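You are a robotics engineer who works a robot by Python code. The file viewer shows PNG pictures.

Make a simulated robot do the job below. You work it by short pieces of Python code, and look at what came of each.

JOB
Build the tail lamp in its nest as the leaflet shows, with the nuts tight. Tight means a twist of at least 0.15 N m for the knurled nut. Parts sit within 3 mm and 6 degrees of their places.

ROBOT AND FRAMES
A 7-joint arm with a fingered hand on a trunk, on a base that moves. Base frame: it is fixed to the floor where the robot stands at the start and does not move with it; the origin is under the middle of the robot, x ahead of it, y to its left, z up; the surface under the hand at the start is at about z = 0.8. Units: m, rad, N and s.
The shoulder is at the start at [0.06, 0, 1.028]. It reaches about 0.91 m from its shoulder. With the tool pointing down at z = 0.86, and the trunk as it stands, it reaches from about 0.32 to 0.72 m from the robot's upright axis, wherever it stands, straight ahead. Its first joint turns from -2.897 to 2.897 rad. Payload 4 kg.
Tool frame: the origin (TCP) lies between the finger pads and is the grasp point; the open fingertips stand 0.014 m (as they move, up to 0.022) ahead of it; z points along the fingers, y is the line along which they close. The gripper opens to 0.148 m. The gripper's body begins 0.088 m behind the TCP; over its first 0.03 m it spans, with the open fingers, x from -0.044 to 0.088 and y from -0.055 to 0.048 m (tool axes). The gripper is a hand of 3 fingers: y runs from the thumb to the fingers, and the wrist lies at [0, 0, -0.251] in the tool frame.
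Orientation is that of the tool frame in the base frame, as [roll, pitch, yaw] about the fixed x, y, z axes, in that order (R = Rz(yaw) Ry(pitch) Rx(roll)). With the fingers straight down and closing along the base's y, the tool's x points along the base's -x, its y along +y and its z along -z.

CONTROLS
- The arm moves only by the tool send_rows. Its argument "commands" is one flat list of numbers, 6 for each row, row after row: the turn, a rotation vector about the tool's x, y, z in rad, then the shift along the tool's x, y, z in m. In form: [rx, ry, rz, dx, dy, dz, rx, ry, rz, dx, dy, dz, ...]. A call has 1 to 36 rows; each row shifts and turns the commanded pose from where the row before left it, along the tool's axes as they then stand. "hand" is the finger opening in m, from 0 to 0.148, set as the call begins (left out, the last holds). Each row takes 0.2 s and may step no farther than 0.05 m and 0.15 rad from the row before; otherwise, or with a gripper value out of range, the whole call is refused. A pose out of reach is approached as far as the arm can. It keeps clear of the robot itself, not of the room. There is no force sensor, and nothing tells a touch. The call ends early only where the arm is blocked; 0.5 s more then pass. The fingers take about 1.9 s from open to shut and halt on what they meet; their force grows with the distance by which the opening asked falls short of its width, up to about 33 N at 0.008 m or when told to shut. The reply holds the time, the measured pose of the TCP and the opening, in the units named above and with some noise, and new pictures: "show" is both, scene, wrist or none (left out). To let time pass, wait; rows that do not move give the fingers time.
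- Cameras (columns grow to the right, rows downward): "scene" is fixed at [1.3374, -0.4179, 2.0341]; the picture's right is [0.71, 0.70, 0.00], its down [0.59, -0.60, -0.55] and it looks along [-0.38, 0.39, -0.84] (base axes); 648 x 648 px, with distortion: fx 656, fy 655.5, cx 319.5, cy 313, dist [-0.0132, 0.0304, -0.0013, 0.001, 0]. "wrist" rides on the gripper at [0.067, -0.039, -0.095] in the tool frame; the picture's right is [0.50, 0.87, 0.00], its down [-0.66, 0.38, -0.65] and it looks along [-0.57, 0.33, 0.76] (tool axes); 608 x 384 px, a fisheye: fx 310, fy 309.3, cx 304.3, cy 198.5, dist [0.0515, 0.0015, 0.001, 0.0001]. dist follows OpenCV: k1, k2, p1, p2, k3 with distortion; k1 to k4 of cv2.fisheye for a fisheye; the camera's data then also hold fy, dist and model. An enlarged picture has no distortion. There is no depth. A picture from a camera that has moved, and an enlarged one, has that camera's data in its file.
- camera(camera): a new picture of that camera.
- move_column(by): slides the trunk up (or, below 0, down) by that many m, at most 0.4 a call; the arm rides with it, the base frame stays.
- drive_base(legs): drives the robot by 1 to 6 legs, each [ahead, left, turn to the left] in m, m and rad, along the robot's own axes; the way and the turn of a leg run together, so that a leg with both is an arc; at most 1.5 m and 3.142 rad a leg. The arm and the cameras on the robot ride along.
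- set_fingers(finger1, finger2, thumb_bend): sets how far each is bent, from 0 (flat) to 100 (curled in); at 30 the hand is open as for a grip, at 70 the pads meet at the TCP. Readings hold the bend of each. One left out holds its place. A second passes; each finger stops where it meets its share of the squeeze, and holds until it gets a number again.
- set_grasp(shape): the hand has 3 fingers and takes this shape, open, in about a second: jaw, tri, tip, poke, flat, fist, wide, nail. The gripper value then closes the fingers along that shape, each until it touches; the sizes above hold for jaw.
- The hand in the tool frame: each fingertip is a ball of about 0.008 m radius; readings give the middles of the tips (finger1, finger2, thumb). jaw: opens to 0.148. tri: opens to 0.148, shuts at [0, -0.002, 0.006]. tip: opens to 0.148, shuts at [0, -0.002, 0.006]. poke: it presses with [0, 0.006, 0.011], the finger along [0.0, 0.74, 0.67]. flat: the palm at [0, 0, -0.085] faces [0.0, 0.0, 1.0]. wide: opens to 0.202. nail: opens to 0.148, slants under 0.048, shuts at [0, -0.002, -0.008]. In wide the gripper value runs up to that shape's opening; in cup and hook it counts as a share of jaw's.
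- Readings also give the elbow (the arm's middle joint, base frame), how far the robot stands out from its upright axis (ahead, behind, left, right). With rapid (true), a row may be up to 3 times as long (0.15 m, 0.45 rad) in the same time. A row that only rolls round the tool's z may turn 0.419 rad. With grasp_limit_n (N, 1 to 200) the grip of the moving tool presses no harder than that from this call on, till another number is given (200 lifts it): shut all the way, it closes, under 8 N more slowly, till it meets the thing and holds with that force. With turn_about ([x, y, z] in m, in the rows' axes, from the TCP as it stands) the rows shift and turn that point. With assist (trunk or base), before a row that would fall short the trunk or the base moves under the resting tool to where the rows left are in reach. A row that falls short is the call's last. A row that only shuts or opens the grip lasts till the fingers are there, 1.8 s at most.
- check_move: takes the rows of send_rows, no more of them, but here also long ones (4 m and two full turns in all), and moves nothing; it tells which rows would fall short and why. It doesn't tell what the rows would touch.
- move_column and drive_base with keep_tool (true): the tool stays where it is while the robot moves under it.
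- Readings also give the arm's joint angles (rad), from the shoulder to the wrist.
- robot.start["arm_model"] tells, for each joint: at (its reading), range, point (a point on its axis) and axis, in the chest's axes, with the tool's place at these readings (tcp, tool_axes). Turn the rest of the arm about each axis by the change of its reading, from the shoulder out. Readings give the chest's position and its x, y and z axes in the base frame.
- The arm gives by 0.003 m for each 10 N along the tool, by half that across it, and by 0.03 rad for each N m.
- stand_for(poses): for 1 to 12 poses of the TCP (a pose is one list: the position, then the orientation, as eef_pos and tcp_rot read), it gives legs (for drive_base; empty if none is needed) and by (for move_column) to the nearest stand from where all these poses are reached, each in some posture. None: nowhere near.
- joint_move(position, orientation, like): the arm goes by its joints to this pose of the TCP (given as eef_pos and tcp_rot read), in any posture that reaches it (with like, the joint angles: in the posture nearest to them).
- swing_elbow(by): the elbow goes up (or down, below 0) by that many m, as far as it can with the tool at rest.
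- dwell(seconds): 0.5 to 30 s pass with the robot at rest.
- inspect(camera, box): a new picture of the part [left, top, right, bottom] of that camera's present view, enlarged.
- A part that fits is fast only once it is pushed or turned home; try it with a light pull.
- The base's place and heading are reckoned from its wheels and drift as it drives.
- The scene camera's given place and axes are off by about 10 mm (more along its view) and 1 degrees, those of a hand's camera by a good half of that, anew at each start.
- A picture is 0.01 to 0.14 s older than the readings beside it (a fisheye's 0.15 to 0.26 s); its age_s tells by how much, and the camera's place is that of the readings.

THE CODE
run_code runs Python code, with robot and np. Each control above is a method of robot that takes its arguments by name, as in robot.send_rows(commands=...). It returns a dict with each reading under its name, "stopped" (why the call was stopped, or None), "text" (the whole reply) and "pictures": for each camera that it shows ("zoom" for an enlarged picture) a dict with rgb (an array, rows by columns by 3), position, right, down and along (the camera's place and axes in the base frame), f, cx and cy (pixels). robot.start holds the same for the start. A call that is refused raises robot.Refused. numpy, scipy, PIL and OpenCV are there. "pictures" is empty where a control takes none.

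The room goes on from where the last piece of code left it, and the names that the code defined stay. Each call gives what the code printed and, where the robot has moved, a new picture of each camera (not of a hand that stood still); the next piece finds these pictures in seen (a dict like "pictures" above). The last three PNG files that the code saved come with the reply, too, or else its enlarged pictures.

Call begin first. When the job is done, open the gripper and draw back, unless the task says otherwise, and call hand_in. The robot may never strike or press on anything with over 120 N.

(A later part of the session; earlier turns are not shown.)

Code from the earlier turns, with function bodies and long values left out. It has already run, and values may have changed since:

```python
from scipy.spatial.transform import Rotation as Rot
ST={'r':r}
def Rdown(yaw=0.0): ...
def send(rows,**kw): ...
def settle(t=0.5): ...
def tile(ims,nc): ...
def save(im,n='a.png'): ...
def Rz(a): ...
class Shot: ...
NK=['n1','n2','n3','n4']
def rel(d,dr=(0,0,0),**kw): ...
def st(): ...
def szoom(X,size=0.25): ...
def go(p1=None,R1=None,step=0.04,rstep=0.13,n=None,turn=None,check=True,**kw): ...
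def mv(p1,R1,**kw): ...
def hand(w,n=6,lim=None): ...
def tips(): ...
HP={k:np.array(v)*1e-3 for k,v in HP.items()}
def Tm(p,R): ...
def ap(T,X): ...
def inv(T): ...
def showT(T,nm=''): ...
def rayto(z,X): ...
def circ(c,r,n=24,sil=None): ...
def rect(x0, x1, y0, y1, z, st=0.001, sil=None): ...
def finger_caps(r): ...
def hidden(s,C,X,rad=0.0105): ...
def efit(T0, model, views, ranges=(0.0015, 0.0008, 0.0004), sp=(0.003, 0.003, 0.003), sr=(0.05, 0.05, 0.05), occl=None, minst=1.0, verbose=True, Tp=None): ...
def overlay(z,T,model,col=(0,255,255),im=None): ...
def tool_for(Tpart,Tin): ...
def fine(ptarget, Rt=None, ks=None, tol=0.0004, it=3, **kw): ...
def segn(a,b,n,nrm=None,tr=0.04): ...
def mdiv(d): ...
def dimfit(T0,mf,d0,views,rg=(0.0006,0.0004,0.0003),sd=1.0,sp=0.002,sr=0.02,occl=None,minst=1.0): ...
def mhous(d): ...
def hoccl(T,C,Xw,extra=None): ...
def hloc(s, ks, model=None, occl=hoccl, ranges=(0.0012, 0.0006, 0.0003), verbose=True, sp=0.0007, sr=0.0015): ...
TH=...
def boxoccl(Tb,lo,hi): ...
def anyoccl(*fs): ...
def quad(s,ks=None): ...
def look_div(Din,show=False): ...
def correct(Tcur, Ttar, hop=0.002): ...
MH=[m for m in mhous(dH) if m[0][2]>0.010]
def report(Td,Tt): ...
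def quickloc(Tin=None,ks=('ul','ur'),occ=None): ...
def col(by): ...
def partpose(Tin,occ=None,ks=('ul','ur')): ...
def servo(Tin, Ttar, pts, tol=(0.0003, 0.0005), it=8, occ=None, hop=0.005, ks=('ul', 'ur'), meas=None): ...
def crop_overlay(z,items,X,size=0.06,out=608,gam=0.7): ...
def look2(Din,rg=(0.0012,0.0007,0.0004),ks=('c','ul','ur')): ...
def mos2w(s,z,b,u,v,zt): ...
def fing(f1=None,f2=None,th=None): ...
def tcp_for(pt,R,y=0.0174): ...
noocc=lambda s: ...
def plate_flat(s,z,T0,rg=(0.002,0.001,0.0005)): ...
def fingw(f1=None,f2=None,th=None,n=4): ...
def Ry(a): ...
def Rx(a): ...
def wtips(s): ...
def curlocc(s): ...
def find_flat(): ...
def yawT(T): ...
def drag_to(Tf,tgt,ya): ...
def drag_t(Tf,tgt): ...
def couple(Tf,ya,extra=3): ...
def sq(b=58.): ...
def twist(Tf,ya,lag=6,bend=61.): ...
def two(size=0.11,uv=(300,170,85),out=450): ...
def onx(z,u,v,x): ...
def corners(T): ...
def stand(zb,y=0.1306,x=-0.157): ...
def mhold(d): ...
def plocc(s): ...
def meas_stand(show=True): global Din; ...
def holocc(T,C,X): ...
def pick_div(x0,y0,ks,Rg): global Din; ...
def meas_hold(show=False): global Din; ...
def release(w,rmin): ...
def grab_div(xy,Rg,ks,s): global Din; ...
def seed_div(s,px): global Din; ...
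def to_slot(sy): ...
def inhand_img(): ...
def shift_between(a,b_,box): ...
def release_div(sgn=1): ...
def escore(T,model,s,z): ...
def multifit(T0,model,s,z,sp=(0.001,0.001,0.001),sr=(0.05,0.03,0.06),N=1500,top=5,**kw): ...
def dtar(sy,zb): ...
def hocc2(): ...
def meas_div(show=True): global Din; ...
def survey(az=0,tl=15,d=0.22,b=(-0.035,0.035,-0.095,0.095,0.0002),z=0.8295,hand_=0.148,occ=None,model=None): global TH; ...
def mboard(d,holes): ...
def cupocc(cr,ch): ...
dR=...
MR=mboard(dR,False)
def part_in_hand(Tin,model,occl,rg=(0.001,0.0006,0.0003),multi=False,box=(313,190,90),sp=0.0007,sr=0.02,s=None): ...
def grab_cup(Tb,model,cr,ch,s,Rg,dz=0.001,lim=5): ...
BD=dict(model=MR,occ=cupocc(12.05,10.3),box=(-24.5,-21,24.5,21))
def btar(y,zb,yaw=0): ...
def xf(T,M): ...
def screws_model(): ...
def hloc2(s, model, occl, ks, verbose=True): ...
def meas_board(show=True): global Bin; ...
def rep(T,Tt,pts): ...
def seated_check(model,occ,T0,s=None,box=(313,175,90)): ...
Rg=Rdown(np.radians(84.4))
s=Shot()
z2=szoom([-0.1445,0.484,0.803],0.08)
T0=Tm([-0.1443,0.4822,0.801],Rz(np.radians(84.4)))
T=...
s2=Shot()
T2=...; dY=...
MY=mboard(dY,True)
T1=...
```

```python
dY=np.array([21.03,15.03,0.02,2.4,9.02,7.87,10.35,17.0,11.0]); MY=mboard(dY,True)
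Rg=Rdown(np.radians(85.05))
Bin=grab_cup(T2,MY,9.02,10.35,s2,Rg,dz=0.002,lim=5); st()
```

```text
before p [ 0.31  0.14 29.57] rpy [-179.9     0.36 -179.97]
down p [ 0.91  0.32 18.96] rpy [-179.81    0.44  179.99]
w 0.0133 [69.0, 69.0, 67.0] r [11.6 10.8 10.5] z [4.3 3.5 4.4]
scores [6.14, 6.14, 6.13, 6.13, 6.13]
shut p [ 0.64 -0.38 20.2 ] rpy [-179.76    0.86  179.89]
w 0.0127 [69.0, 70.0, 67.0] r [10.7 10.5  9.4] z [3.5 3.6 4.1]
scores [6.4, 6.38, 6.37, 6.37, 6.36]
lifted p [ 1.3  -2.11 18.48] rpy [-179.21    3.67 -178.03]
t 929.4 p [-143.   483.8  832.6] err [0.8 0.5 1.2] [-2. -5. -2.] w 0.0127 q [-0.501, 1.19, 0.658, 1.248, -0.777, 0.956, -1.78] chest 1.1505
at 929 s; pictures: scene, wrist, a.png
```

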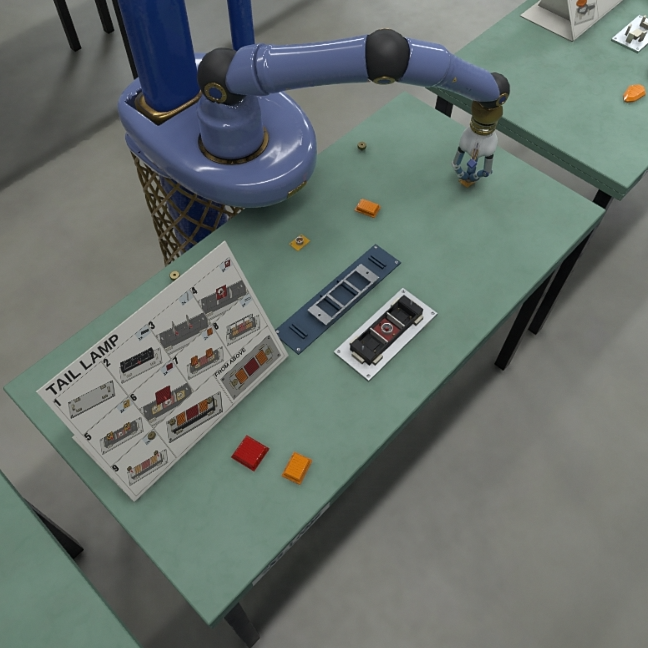

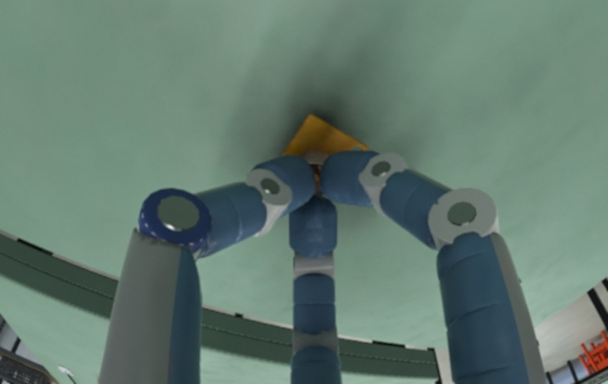

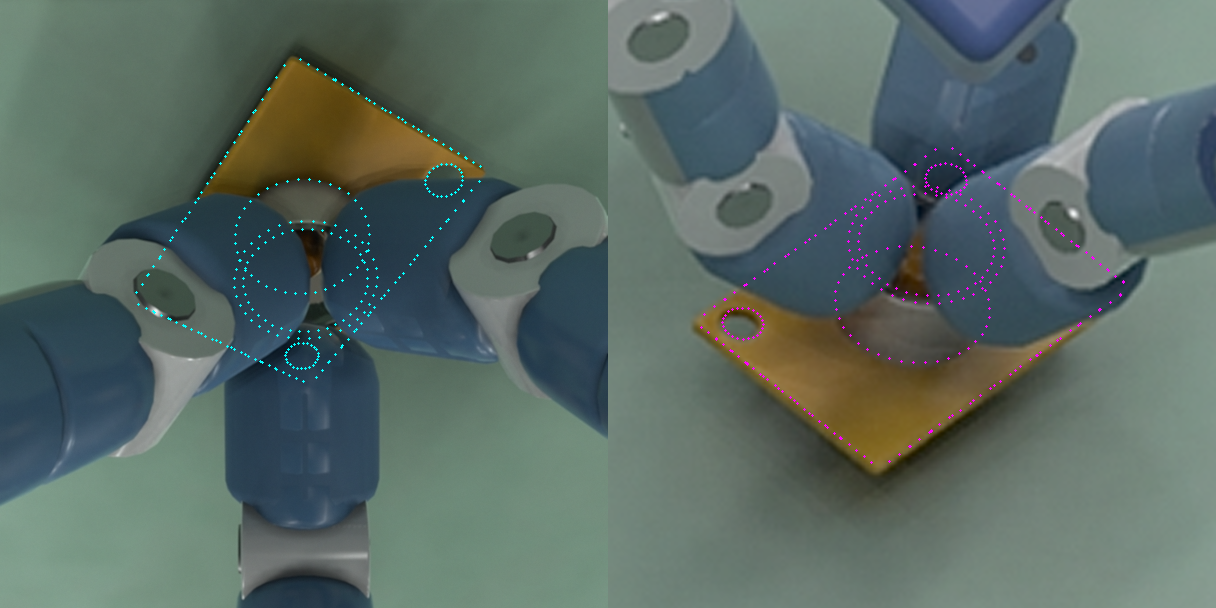

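```python
rel([0,0,-0.012],step=0.003); release(0.032,20); 
s,Tin,z,T=part_in_hand(Tm([0.001,-0.001,0.019],Bin[:3,:3]),MY,cupocc(9,10.35),multi=True); showT(Tin,'open'); showT(T,'world')
T=efit(Tm([T[0,3],T[1,3],0.801],Rz(yawT(T))),MY,[(s,z)],ranges=(0.0015,0.0008,0.0004),sp=(0.002,0.002,0.0005),sr=(0.002,0.002,0.03),occl=cupocc(9,10.35)); showT(T,'world2')
rel([0,0,0.012],step=0.004); s=Shot()
Bin=grab_cup(T,MY,9.02,10.35,s,Rdown(yawT(T)),dz=-0.0007,lim=5); st()
```

```text
w 0.0326 [61.0, 62.0, 61.0] r [24.1 23.9 23.9] z [6.2 6.3 6.1]
scores [7.87, 7.87, 7.86, 7.86, 7.86]
open p [ 0.15 -1.1  18.21] rpy [-179.69    0.5  -179.19]
world p [-142.17  483.57  801.62] rpy [ 0.08 -0.33 84.3 ]
efit n 151 med 0.026 sd [0.05 0.09 0.14 1.64 1.73 2.29]
world2 p [-142.13  483.48  801.75] rpy [ 0.01 -0.08 84.29]
before p [-0.7   0.49 27.01] rpy [ 179.82    0.03 -179.66]
down p [-0.89  0.17 16.3 ] rpy [ 179.76    0.09 -179.66]
w 0.0146 [67.0, 66.0, 66.0] r [13.3 16.1 15.5] z [6.3 6.4 4.9]
scores [6.67, 6.66, 6.64, 6.64, 6.64]
shut p [-0.99 -0.53 15.63] rpy [179.25  -0.09 179.96]
w 0.0159 [67.0, 66.0, 65.0] r [13.3 15.4 14.5] z [6.3 4.2 5.2]
scores [6.64, 6.63, 6.62, 6.61, 6.6]
lifted p [-0.27 -1.13 13.99] rpy [ 179.54    0.5  -177.64]
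t 944.3 p [-142.7  483.2  830.2] err [-0.1  0.5  1.1] [ 0. -1.  4.] w 0.0159 q [-0.496, 1.196, 0.656, 1.246, -0.77, 0.949, -1.782] chest 1.1504
at 944 s; pictures: scene, wrist, a.png
```

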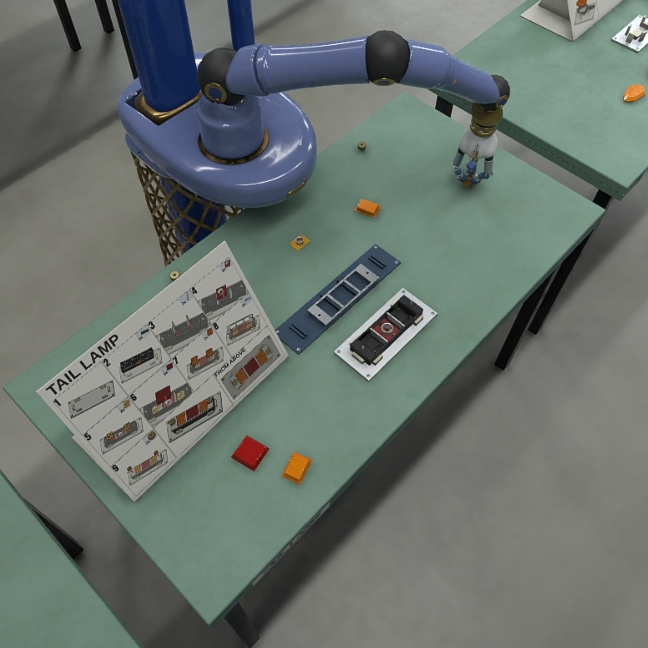

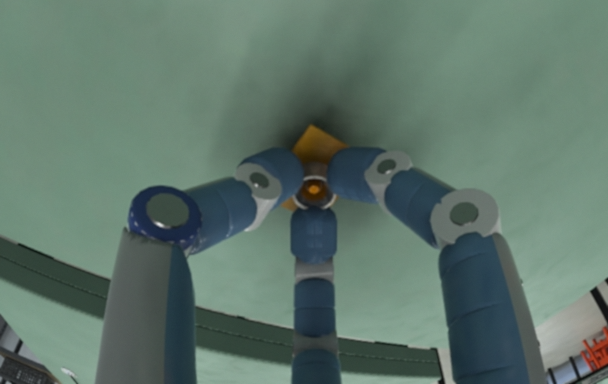

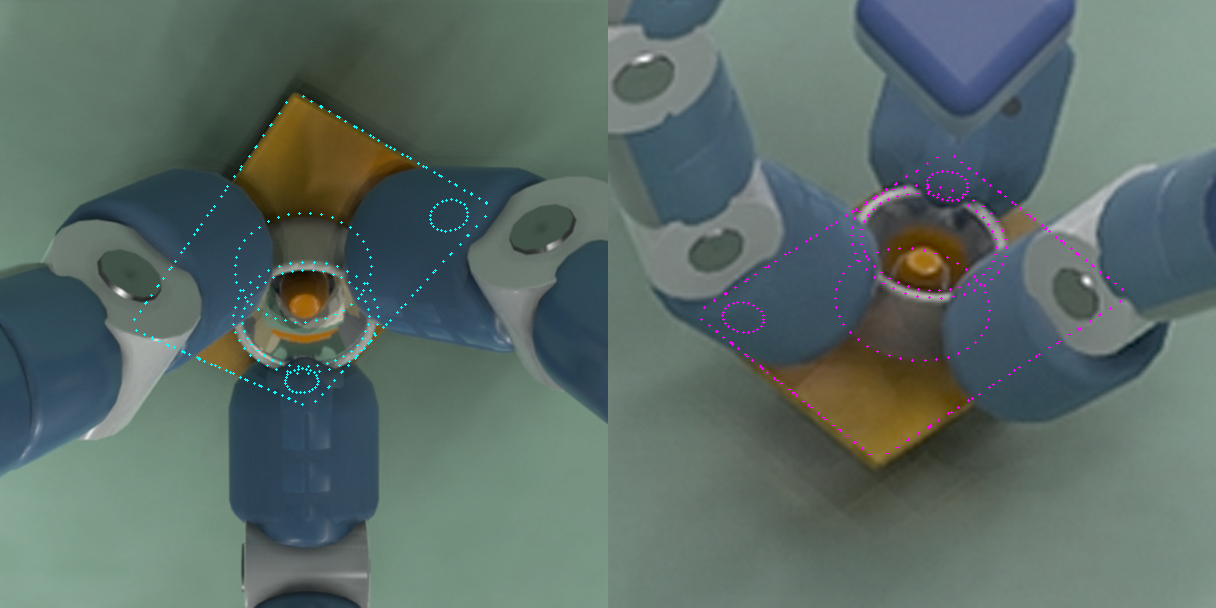

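```python
s=Shot(); z=s.zuv('b',313,190,90); T=Tm(s.p,s.R)@Bin; z2=szoom(T[:3,3]); 
P=finger_caps(s.r); print(P.shape); print((P*1e3).round(1)[:len(P)//3])
Mf=[(p,None,None) for p in P]; Tt=Tm(s.p,s.R)
save(tile([overlay(z,Tt,Mf),crop_overlay(z2,[(Tt,Mf)],s.p,0.13)],2))
```

```text
(72, 3)
[[ 12.6   6.1   5.5]
 [ 14.    6.8   2.6]
 [ 15.5   7.5  -0.3]
 [ 16.9   8.2  -3.2]
 [ 18.3   8.9  -6.1]
 [ 19.8   9.6  -9.1]
 [ 21.2  10.3 -12. ]
 [ 22.6  11.  -14.9]
 [ 22.6  11.  -14.9]
 [ 25.4  12.3 -18.7]
 [ 28.1  13.6 -22.6]
 [ 30.8  14.9 -26.5]
 [ 33.6  16.2 -30.3]
 [ 36.3  17.6 -34.2]
 [ 39.   18.9 -38.1]
 [ 41.8  20.2 -41.9]
 [ 41.8  20.2 -41.9]
 [ 40.6  19.7 -48.9]
 [ 39.5  19.1 -55.9]
 [ 38.3  18.6 -63. ]
 [ 37.2  18.  -70. ]
 [ 36.   17.4 -77. ]
 [ 34.9  16.9 -84. ]
 [ 33.8  16.3 -91. ]]
at 945 s; pictures: scene, wrist, a.png
```

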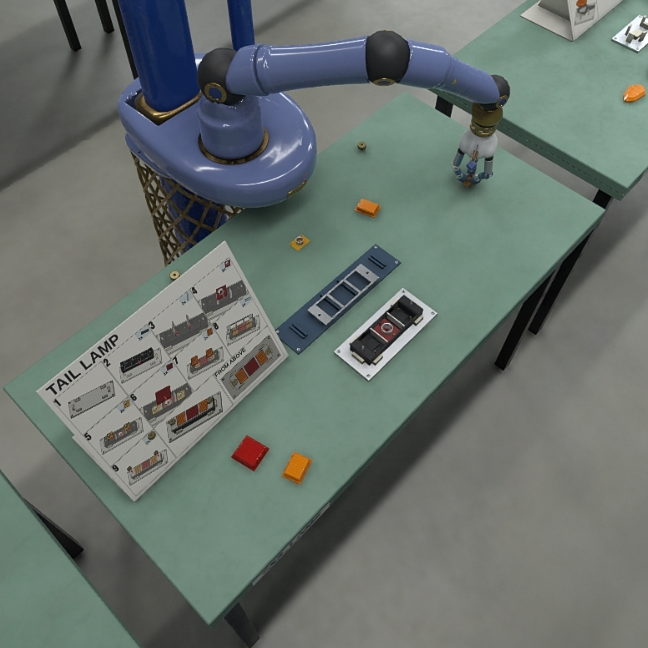

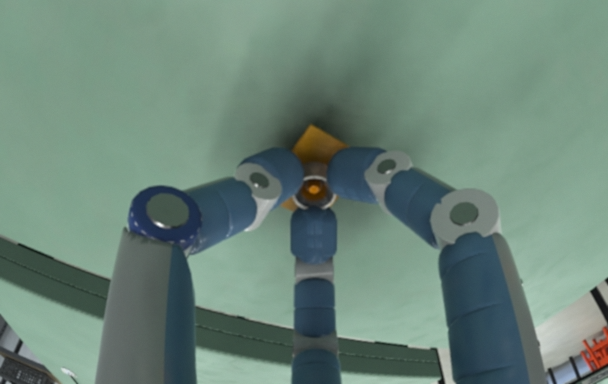

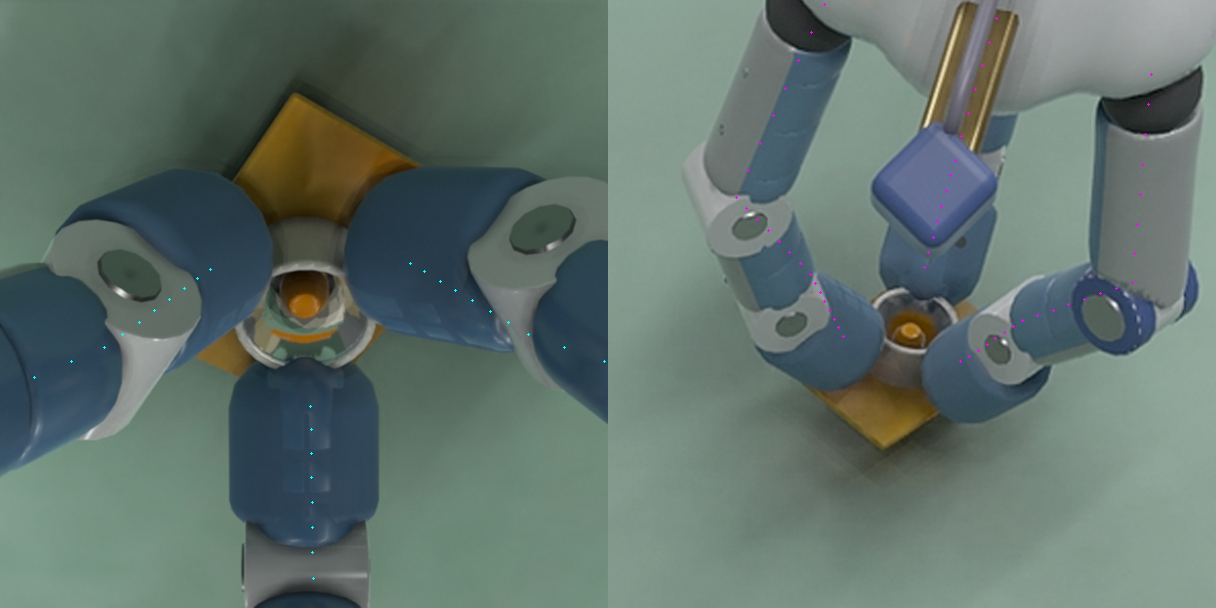

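```python
WB=[((25.3,-70,0),(28,70,22.05)),((-28,-70,0),(-25.3,70,22.05)),((-28,67.4,0),(28,70,22.05)),((-28,-70,0),(28,-67.4,22.05)),((-28,69.8,0),(28,88,23.7)),((-28,-88,0),(28,-69.8,23.7)),((-26,26.3,0),(26,28.7,22.05)),((-26,-28.7,0),(26,-26.3,22.05)),((-2.5,76.7,0),(2.5,81.7,37)),((-2.5,-81.7,0),(2.5,-76.7,37))]
def fclear(Ttool_h,tp,boxes=None):
    P=ap(Ttool_h,finger_caps({'fingertips':tp}))*1e3; d=np.full(len(P),99.)
    for lo,hi in (boxes or WB): d=np.minimum(d,np.linalg.norm(np.maximum(0,np.maximum(np.array(lo)-P,P-np.array(hi))),axis=1))
    return d.reshape(3,-1).min(1)
def tipsat(r): return np.array([[r*np.cos(a),r*np.sin(a),6] for a in np.radians([30,150,-90])])*1e-3
def ytar(zh,th,sgn=1):
    # board pose in the housing: the holes' middle plane on the pins' line, top face at zh there; tilt th lowers the holes' side
    R=Rx(-np.radians(th)); p=np.array([0,0.059,zh*1e-3])-R@np.array([0,0.011,-0.0008])-[0,0,0.0008]
    return Tm([0,0,0],Rz(0 if sgn>0 else np.pi))@Tm(p,R)
tp=np.array(ST['r']['fingertips'])
for zh in [16,15,14,13]:
  for th in [0,8,12,16,20]:
    Tt=ytar(zh,th)@inv(Bin); print(zh,th,fclear(Tt,tp).round(1),fclear(Tt,tipsat(18.5)).round(1))
```

```text
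16 0 [12.1 10.8  6.4] [8.9 8.7 2.6]
16 8 [11.8  9.4  9.5] [8.8 7.4 6.6]
16 12 [11.2  8.8 11.2] [8.2 6.8 8.7]
16 16 [10.5  8.1 13. ] [ 7.6  6.1 10.7]
16 20 [ 9.8  7.4 14.8] [ 6.8  5.4 12.8]
15 0 [11.7 10.5  6.1] [8.5 8.5 2. ]
15 8 [11.5  9.1  8.9] [8.4 7.1 5.7]
15 12 [10.8  8.4 10.6] [7.7 6.3 7.8]
15 16 [10.   7.7 12.4] [6.9 5.5 9.9]
15 20 [ 9.2  6.9 14.2] [ 6.2  4.7 11.9]
14 0 [11.3 10.3  5.5] [8.  8.2 1.9]
14 8 [11.1  8.7  8.4] [8.  6.6 5. ]
14 12 [10.3  7.9 10. ] [7.3 5.8 7. ]
14 16 [ 9.5  7.  11.7] [6.4 5.  9.1]
14 20 [ 8.7  6.2 13.5] [ 5.6  4.2 11.1]
13 0 [10.8 10.   4.9] [7.7 7.9 1.8]
13 8 [10.8  8.2  8. ] [7.7 6.3 4.3]
13 12 [10.   7.4  9.5] [6.9 5.4 6.2]
13 16 [ 9.1  6.5 11.2] [6.1 4.6 8.3]
13 20 [ 8.3  5.6 12.9] [ 5.2  3.8 10.3]
at 945 s; pictures: none, as the robot has not moved
```

```python
rel([0,0,-0.0125],step=0.003); release(0.032,20); 
s,Tin,z,T=part_in_hand(Tm([0.0,-0.001,0.0165],Bin[:3,:3]),MY,cupocc(9,10.35),multi=True); showT(Tin,'open'); showT(T,'world')
T=efit(Tm([T[0,3],T[1,3],0.8015],Rz(yawT(T))),MY,[(s,z)],ranges=(0.0015,0.0008,0.0004),sp=(0.002,0.002,0.0005),sr=(0.002,0.002,0.03),occl=cupocc(9,10.35)); showT(T,'world2')
rel([0,0,0.012],step=0.004); s=Shot()
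Bin=grab_cup(T,MY,9.02,10.35,s,Rdown(yawT(T)),dz=0.001,lim=3); st()
tp=np.array(ST['r']['fingertips'])
for zh in [15,14]:
  for th in [8,12,16]:
    Tt=ytar(zh,th)@inv(Bin); print(zh,th,fclear(Tt,tp).round(1),fclear(Tt,tipsat(17.5)).round(1))
```

```text
w 0.0317 [61.0, 62.0, 61.0] r [24.9 23.7 24.3] z [5.7 6.2 5.9]
scores [7.82, 7.82, 7.81, 7.81, 7.81]
open p [-1.45 -0.28 15.46] rpy [ 179.78    0.06 -178.25]
world p [-142.98  484.55  801.39] rpy [-0.09 -0.14 82.81]
efit n 132 med 0.021 sd [0.06 0.09 0.13 1.62 1.73 3.23]
world2 p [-142.97  484.52  801.43] rpy [-0.02 -0.04 82.81]
before p [ 0.45 -0.78 30.04] rpy [179.78   0.02 179.8 ]
down p [-0.3  -0.12 17.46] rpy [179.8    0.14 179.81]
w 0.0152 [67.0, 66.0, 66.0] r [13.6 16.3 14.4] z [5.8 5.  5.7]
scores [6.18, 6.17, 6.16, 6.15, 6.11]
shut p [-0.83 -0.16 17.04] rpy [178.66   0.86 179.64]
w 0.0149 [67.0, 65.0, 66.0] r [13.6 15.9 14.4] z [5.8 6.9 5.7]
scores [6.07, 6.07, 6.07, 6.06, 6.06]
lifted p [ 0.66 -1.1  13.94] rpy [ 179.92    2.32 -179.29]
t 960.4 p [-142.8  483.9  831.6] err [-0.4 -0.2  0.9] [2. 1. 1.] w 0.0149 q [-0.503, 1.19, 0.648, 1.243, -0.756, 0.949, -1.752] chest 1.1504
15 8 [10.5  8.5  8.7] [8.5 7.7 6.3]
15 12 [ 9.7  7.8 10.3] [7.8 7.  8.3]
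15 16 [ 9.   7.1 12. ] [ 7.   6.2 10.2]
14 8 [10.1  8.1  8.2] [8.1 7.4 5.6]
14 12 [9.3 7.3 9.8] [7.2 6.6 7.5]
14 16 [ 8.5  6.5 11.4] [6.4 5.8 9.5]
at 960 s; pictures: scene, wrist, a.png
```

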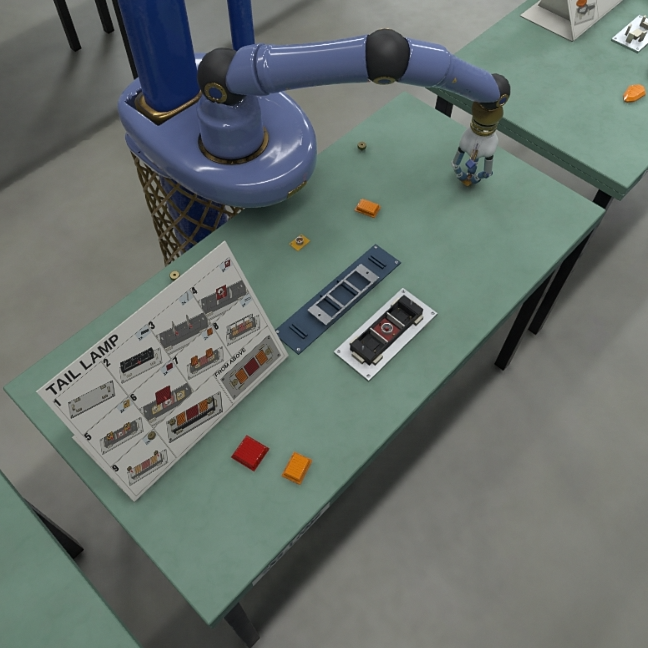

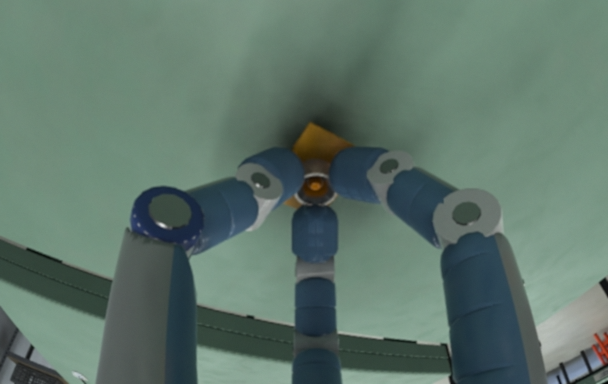

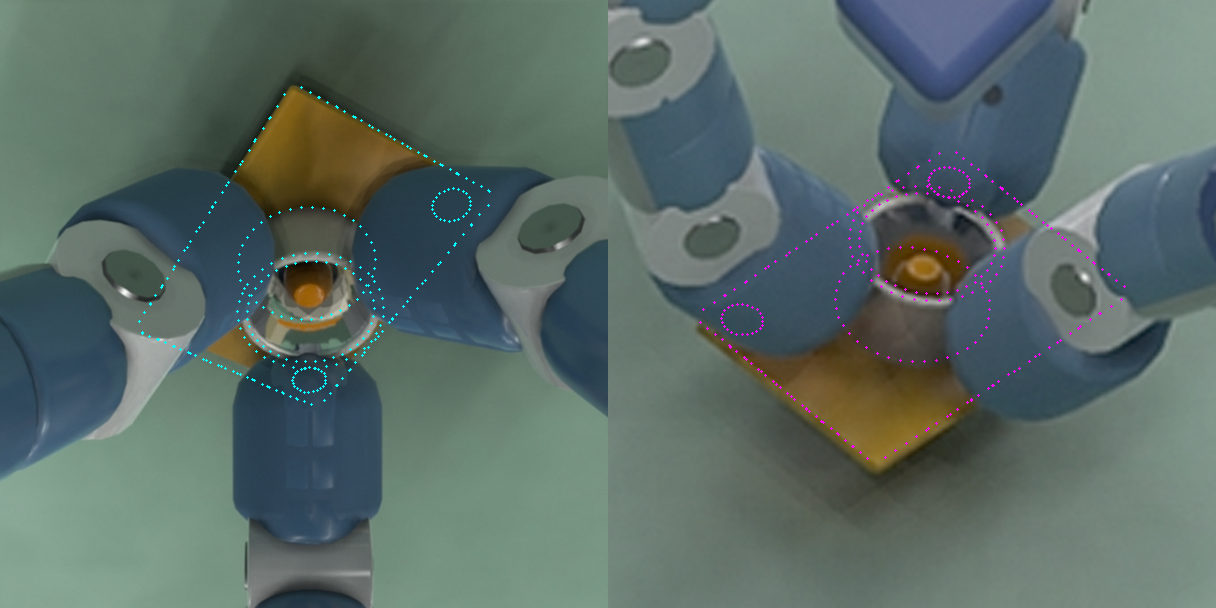

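```python
Bin=Tm([-0.0008,-0.0002,0.017],Rot.from_euler('xyz',[179.5,0.3,179.8],degrees=True).as_matrix())
rel([0,0,0.06],step=0.02)
Tt=TH@Tm([0,0,0.035],np.eye(3))@ytar(15,11)@inv(Bin)
mv(Tt[:3,3]+[0,0,0.02],Tt[:3,:3],step=0.03); go(Tt[:3,3],Tt[:3,:3]); settle(); tips(); st()
s=Shot(); z=s.zuv('b',313,185,70); quad(s,['ul','ur','ll','lr']); s.locate(NK,search=0.003)
T=Tm(s.p,s.R)@Bin; z2=szoom(T[:3,3]); z2['wr']=False
T=efit(T,MY,[(s,z),(s,z2)],ranges=(0.0012,0.0007,0.0004),sp=(0.001,)*3,sr=(0.03,)*3,occl=cupocc(9,10.35)); showT(inv(Tm(s.p,s.R))@T,'in hand')
save(tile([overlay(z,T,MY),crop_overlay(z2,[(T,MY)],T[:3,3],0.07)],2))
```

```text
w 0.0153 [67.0, 66.0, 66.0] r [14.8 16.5 14.4] z [5.8 4.5 5.7]
t 966.5 p [ -1.8  51.3 876. ] err [-1.1  0.1 -0.3] [-3. -2. -1.] w 0.0153 q [0.082, 0.897, 0.265, 1.518, -0.539, 0.84, -1.114] chest 1.1484
loc ['n2', 'n3'] rms 0.02 corr [ 1.1 -0.3 -0.2 -0.1  0.1 -0.9]
efit n 114 med 0.068 sd [0.04 0.07 0.08 6.5  5.59 2.88]
in hand p [-0.45  0.55 18.09] rpy [-177.51   -1.17  178.57]
at 967 s; pictures: scene, wrist, a.png
```

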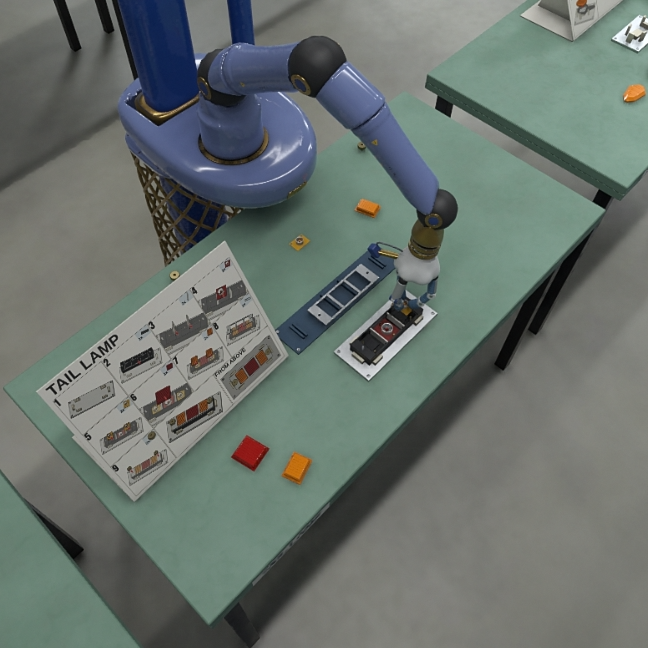

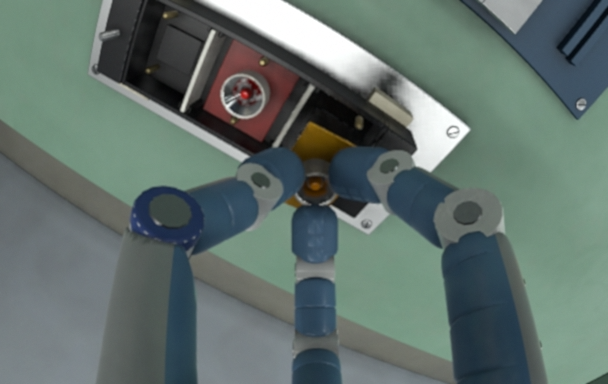

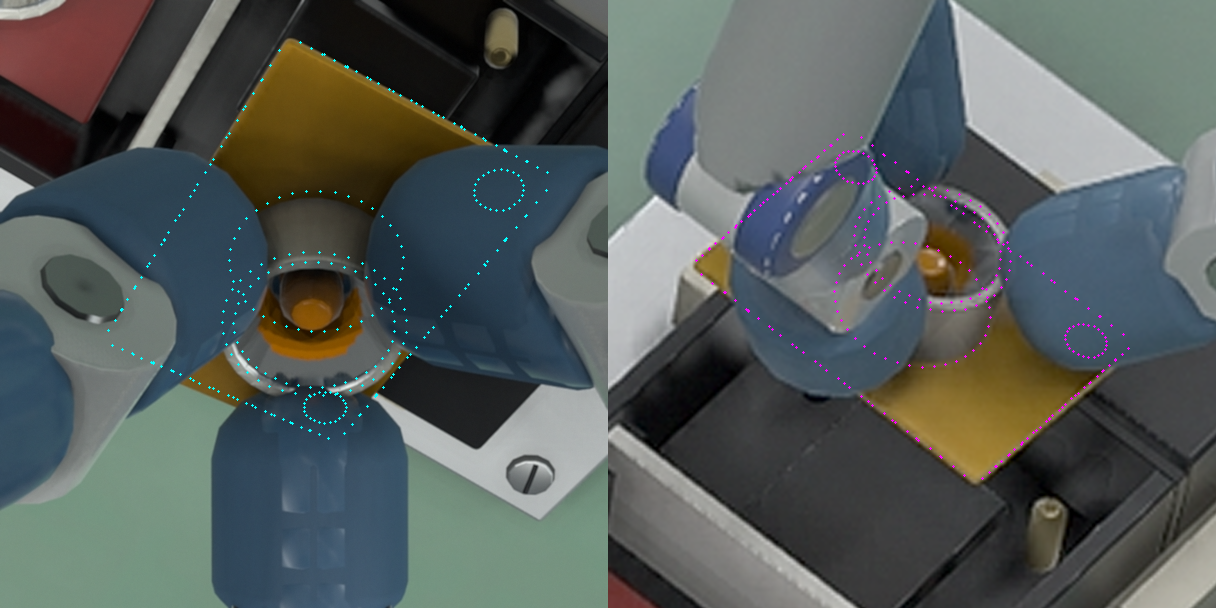

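```python
def mboard2(d):
    a,b_,t,hr,cr,ci,ch=d[:7]; M=[]
    for sx in [-1,1]:
        M+=segn((sx*a,-b_,0),(sx*a,b_,0),30,(-sx,0,0),tr=0.03)+segn((-a,sx*b_,0),(a,sx*b_,0),42,(0,-sx,0),tr=0.03)
        M+=segn((sx*a,-b_,-t),(sx*a,b_,-t),30,(sx,0,0),tr=0.03)+segn((-a,sx*b_,-t),(a,sx*b_,-t),42,(0,sx,0),tr=0.03)
        M+=circ((sx*d[7],d[8],0),hr,24)
    M+=circ((0,0,ch),cr,60,sil=-1)+circ((0,0,0),cr,60,sil=1)
    return M
hid0=hidden
def hidden(s,C,X,rad=0.0095): return hid0(s,C,X,rad)
dY[2]=1.8; MY=mboard2(dY)
for t in [1.4,1.8,2.2]:
    dY[2]=t; MY=mboard2(dY)
    Tq=efit(T,MY,[(s,z),(s,z2)],ranges=(0.0009,0.0006,0.0004),sp=(0.001,)*3,sr=(0.03,)*3,occl=cupocc(9,10.35)); showT(inv(Tm(s.p,s.R))@Tq,'in hand t=%.1f'%t)
    Tw=efit(Tq,MY,[(s,z)],ranges=(0.0009,0.0006,0.0004),sp=(0.001,)*3,sr=(0.03,)*3,occl=cupocc(9,10.35)); showT(inv(Tm(s.p,s.R))@Tw,'   wrist only')
dY[2]=1.8; MY=mboard2(dY)
T=efit(T,MY,[(s,z),(s,z2)],ranges=(0.0009,0.0006,0.0004),sp=(0.001,)*3,sr=(0.03,)*3,occl=cupocc(9,10.35))
def vis(M,T,z): 
    return [m for m in M if m[2] is None or (T[:3,:3]@m[2])@(z['position']-ap(T,m[0]))>=0]
save(tile([crop_overlay(z,[(T,vis(MY,T,z))],T[:3,3],0.055,out=700),crop_overlay(z2,[(T,vis(MY,T,z2))],T[:3,3],0.06,out=700)],2))
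```

```text
efit n 175 med 0.038 sd [0.03 0.04 0.06 4.88 4.72 2.47]
in hand t=1.4 p [-0.87  0.27 17.34] rpy [-179.84   -0.33  179.33]
efit n 75 med 0.020 sd [0.11 0.05 0.19 4.87 4.21 2.41]
   wrist only p [-0.75  0.18 17.16] rpy [-179.24   -0.73  179.42]
efit n 173 med 0.051 sd [0.03 0.04 0.06 5.63 4.45 2.68]
in hand t=1.8 p [-0.82  0.28 17.19] rpy [179.64  -0.73 179.24]
efit n 77 med 0.016 sd [0.11 0.05 0.19 4.77 4.27 2.42]
   wrist only p [-1.11  0.41 17.65] rpy [-179.06   -0.75  179.42]
efit n 178 med 0.066 sd [0.03 0.04 0.07 4.66 4.25 2.42]
in hand t=2.2 p [-0.75  0.37 17.07] rpy [178.67  -0.9  178.94]
efit n 76 med 0.015 sd [0.11 0.05 0.19 4.83 4.38 2.44]
   wrist only p [-1.46  0.64 18.09] rpy [-179.03   -0.74  179.35]
efit n 173 med 0.051 sd [0.03 0.04 0.06 5.63 4.45 2.68]
at 967 s; pictures: a.png
```

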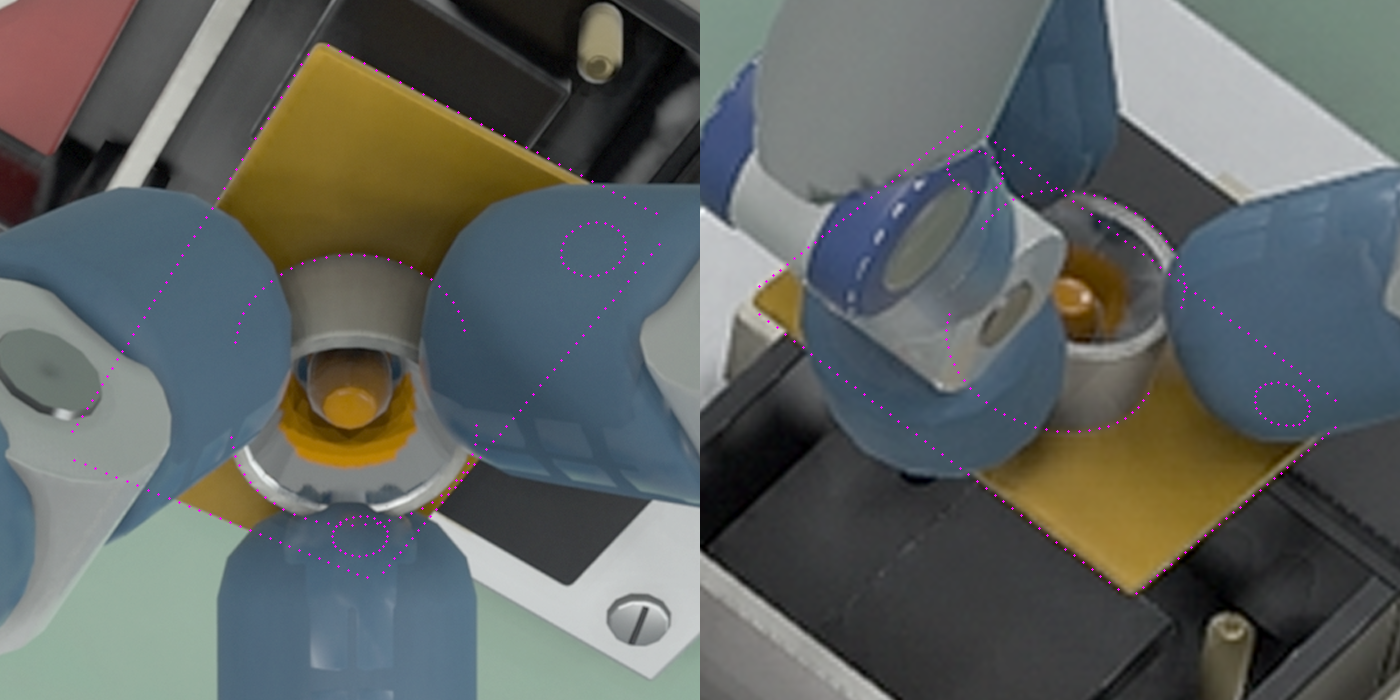

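```python
dY[2]=1.5; MY=mboard2(dY)
T=efit(T,MY,[(s,z),(s,z2)],ranges=(0.0009,0.0006,0.0004),sp=(0.001,)*3,sr=(0.03,)*3,occl=cupocc(9,10.35)); Bin=inv(Tm(s.p,s.R))@T; showT(Bin,'Bin')
MRocc=lambda:boxoccl(TH@Tm([0,0,0.0089],np.eye(3)),(-12,-12,0),(12,12,10.3))
def meas_y(show=True,ks=('ul','ur','lr'),two=True):
    global Bin
    s=Shot(); z=s.zuv('b',313,185,70); quad(s,ks); T=Tm(s.p,s.R)@Bin
    hloc2(s,MH,anyoccl(hocc2(),boxoccl(T,(-22,-16,-2.5),(22,16,1)),boxoccl(T,(-10,-10,0),(10,10,11)),MRocc(),*BD.get('more',[])),list(ks)+['b'])
    T=Tm(s.p,s.R)@Bin; z2=szoom(T[:3,3]); z2['wr']=False
    T=efit(T,MY,[(s,z),(s,z2)] if two else [(s,z)],ranges=(0.0006,0.0004,0.0003),sp=(0.0002,)*3,sr=(0.008,)*3,occl=anyoccl(cupocc(9,10.35),lambda T,C,X:hocc2()(TH,C,X)),verbose=False); Bin=inv(Tm(s.p,s.R))@T
    print('Bin',(Bin[:3,3]*1e3).round(2),end=' ')
    if show: save(tile([overlay(z,TH,MH,(255,255,0),im=overlay(z,T,vis(MY,T,z))),crop_overlay(z2,[(T,vis(MY,T,z2)),(TH,MH)],T[:3,3],0.085)],2))
    return s,T
BD['more']=[]
HY=np.array([[0.017,0.011,-0.00075],[-0.017,0.011,-0.00075]])
col(-0.007)
Ttar=TH@ytar(18.5,11); Tt=Ttar@inv(Bin)
D=inv(Tm(s.p,s.R))
go(Tt[:3,3]+[0,0,0.008],Tt[:3,:3],step=0.008); settle()
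s,T=meas_y(); rep(T,Ttar,HY)
```

```text
efit n 175 med 0.044 sd [0.04 0.04 0.06 5.45 5.13 2.54]
Bin p [-0.87  0.24 17.29] rpy [179.57  -0.32 179.35]
  screws ['n2', 'n3'] corr [0.8 0.4 0. ] Bin [-0.94  0.27 17.48] [[0.45, -0.2, 8.14], [0.46, -0.35, 7.6]] bottom z 27.2
at 970 s; pictures: scene, wrist, a.png
```

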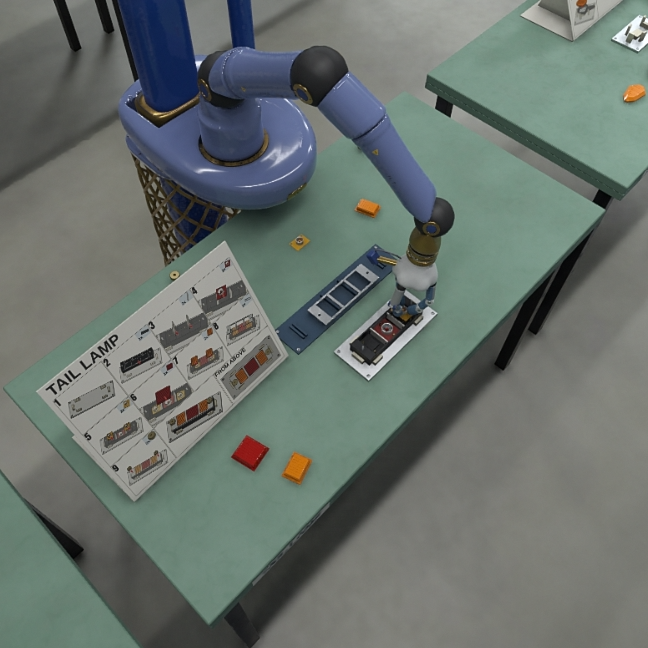

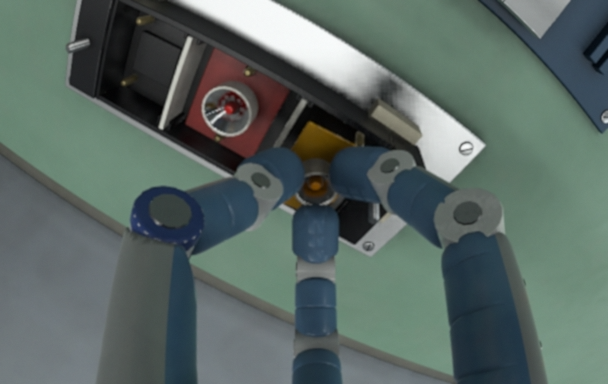

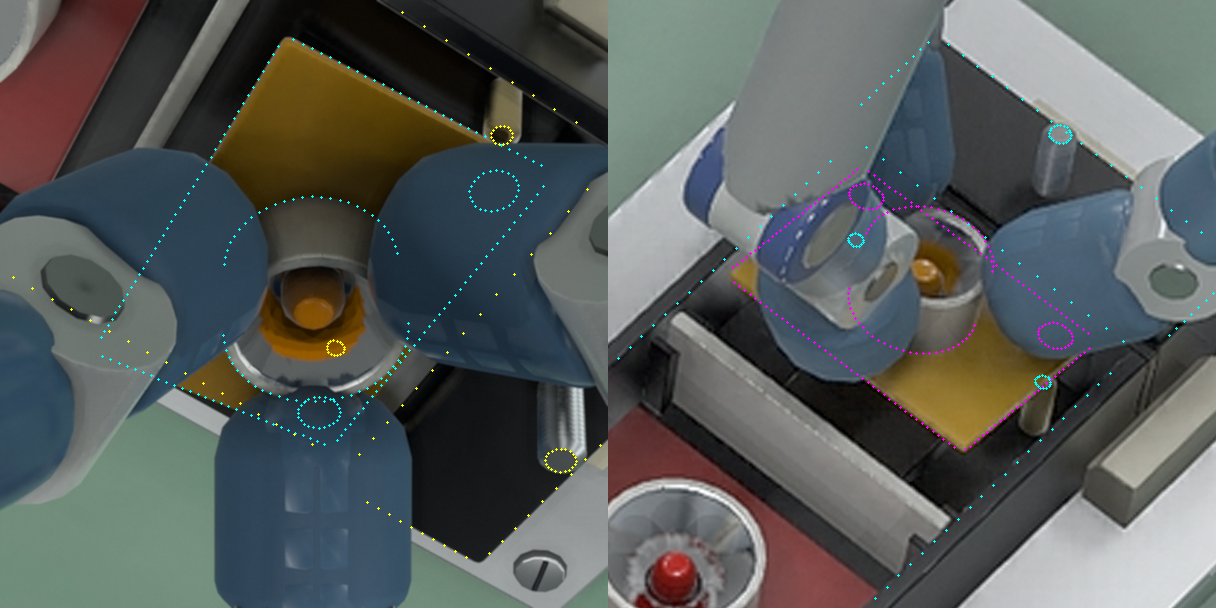

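```python
print(HP if not isinstance(HP,dict) else {k:np.round(np.array(v)*1e3,2).tolist() for k,v in HP.items()})
rel([-0.0004,0.0003,-0.008],step=0.004); settle()
s,T,ok=servo(Bin,Ttar,HY,tol=(0.00035,0.00035),meas=meas_y); print(ok); st()
tp=np.array(ST['r']['fingertips'])
for dz in [0,0.003,0.004,0.005]:
    Tt=Tm([0,0,-dz],np.eye(3))@inv(TH)@Tm(s.p,s.R); print(dz,fclear(Tt,tp).round(1),fclear(Tt,tipsat(18)).round(1))
```

```text
{'A': [17.0, -59.0, 14.3], 'B': [-17.0, -59.0, 14.3], 'C': [19.1, 0.0, 14.3], 'D': [-19.1, 0.0, 14.3], 'E': [17.0, 59.0, 14.3], 'F': [-17.0, 59.0, 14.3], 's1': [0.0, -79.2, 36.8], 's2': [0.0, 79.2, 36.8]}
  screws ['n2', 'n3'] corr [ 0.2 -0.4  0.9] Bin [-0.98  0.3  17.51] 0 e [[-0.12, 0.27, -0.17], [-0.11, 0.03, -0.93]] [-0.5 -1.3  0.4]
True
t 971.7 p [ -1.   51.6 843.7] err [ 0.4  0.5 -1.4] [-2. -0. -3.] w 0.0152 q [0.08, 0.946, 0.264, 1.522, -0.583, 0.787, -1.063] chest 1.1441
0 [13.2 13.  14.6] [11.  11.5 13.4]
0.003 [11.4 11.  12.1] [ 9.2  9.7 10.6]
0.004 [10.9 10.4 11.3] [8.8 9.2 9.7]
0.005 [10.5  9.9 10.6] [8.4 8.9 8.8]
at 972 s; pictures: scene, wrist, a.png
```

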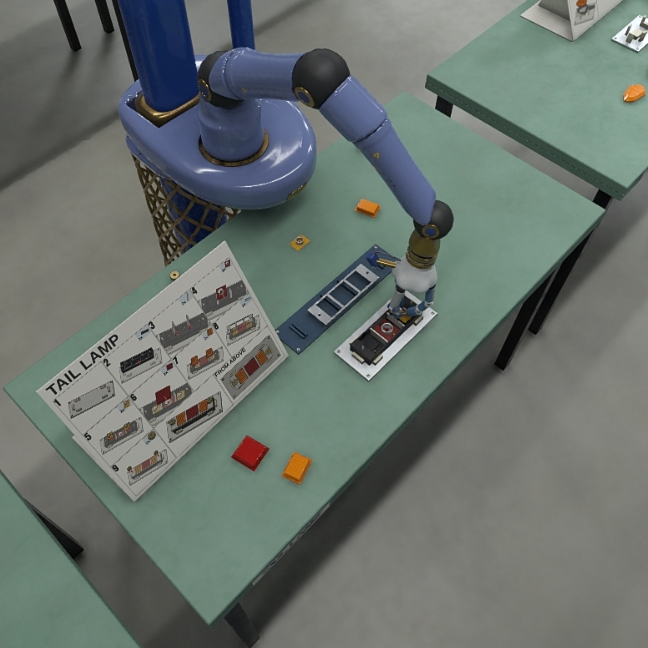

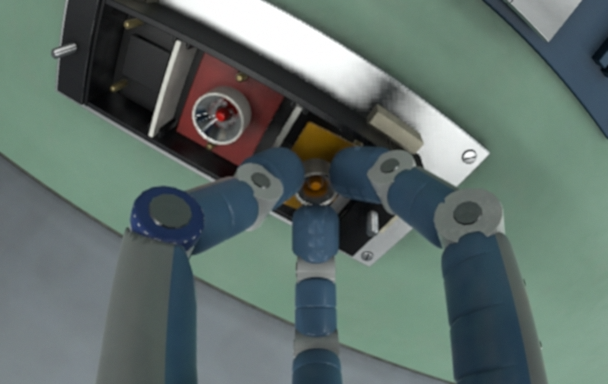

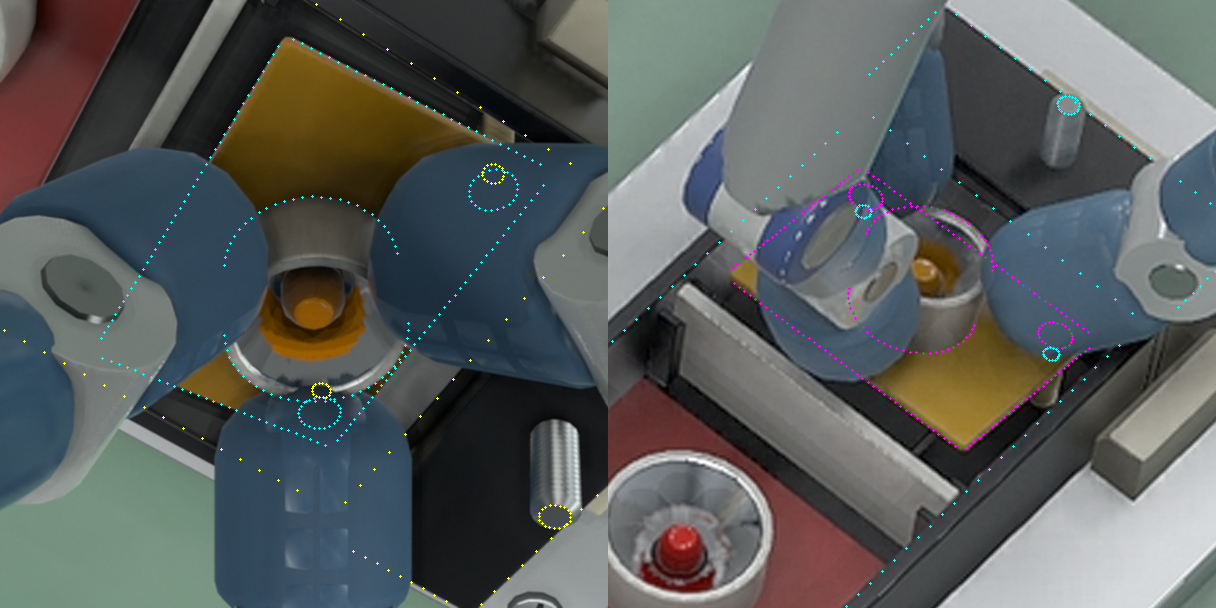

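```python
col(-0.0025); s,T=meas_y(); rep(T,Ttar,HY)
col(-0.002); s,T=meas_y(); rep(T,Ttar,HY); showT(Bin,'Bin'); print(ap(inv(TH)@T,HY)*1e3)
Tt=inv(TH)@Tm(s.p,s.R); print(fclear(Tt,tp).round(1),fclear(Tt,tipsat(18)).round(1))
```

```text
screws ['n2', 'n3'] corr [-0.4  0.9  0.1] Bin [-0.96  0.31 17.5 ] [[-0.01, 0.39, -2.52], [0.0, 0.11, -3.32]] bottom z 16.5
  screws ['n2', 'n3'] corr [ 0.4  0.1 -0.9] Bin [-0.97  0.32 17.51] [[0.13, 0.47, -4.5], [0.14, 0.19, -5.41]] bottom z 14.4
Bin p [-0.97  0.32 17.51] rpy [179.22   1.32 179.  ]
[[ 17.12724884  59.4750222   13.25359621]
 [-16.85926766  59.19475495  12.33809295]]
[10.6 10.1 11.1] [8.5 8.9 9.4]
at 974 s; pictures: scene, wrist, a.png
```

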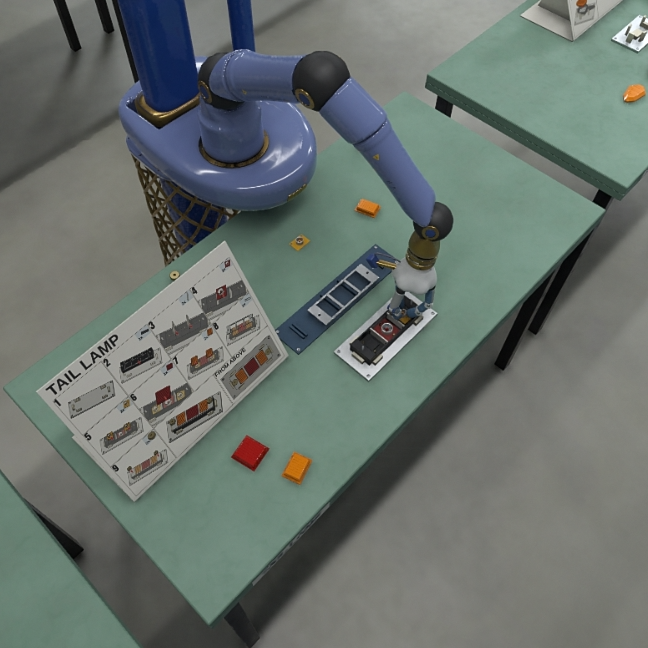

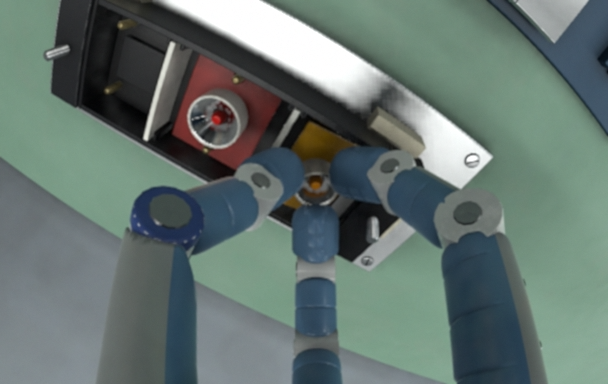

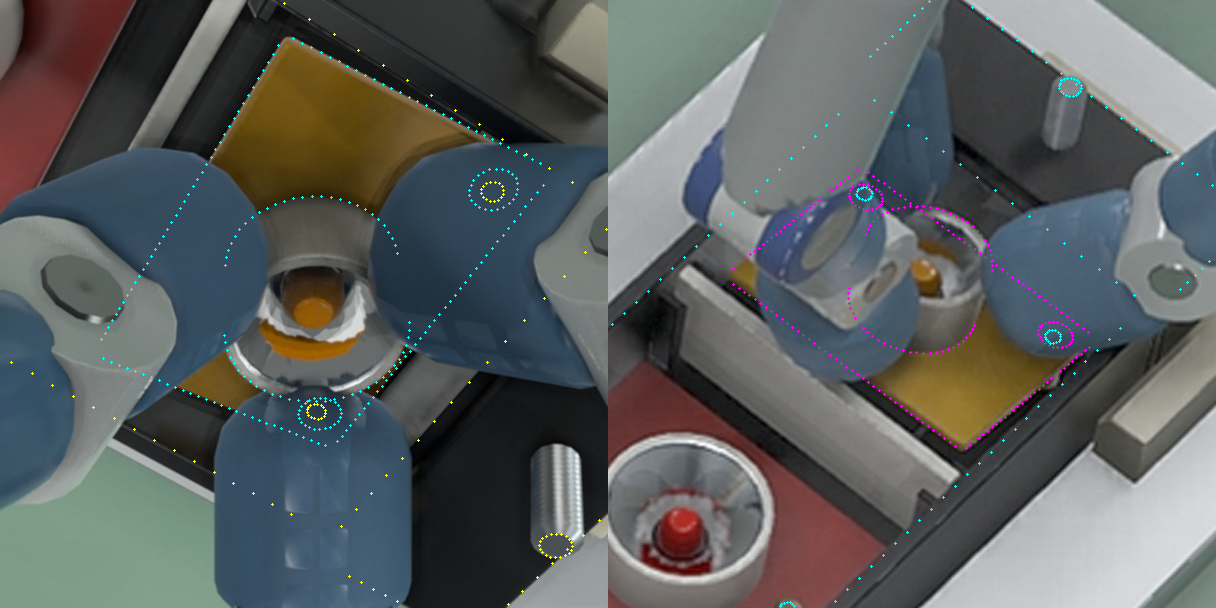

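```python
hand(0.0205,8); send([[0]*6]*4); tips()
s=Shot(); z=s.zuv('b',313,175,90); z2=szoom([0,0.048,0.82],0.09)
T0=TH@Tm([0,0.048,0.0087],np.eye(3))
save(tile([overlay(z,T0,vis(MY,T0,z)),crop_overlay(z2,[(T0,vis(MY,T0,z2)),(TH,MH)],T0[:3,3],0.085)],2))
```

```text
w 0.0214 [65.0, 64.0, 64.0] r [18.4 18.1 18.3] z [5.8 6.1 6.4]
w 0.0214 [65.0, 64.0, 64.0] r [18.4 18.1 18.3] z [5.8 6.1 6.4]
at 978 s; pictures: scene, wrist, a.png
```

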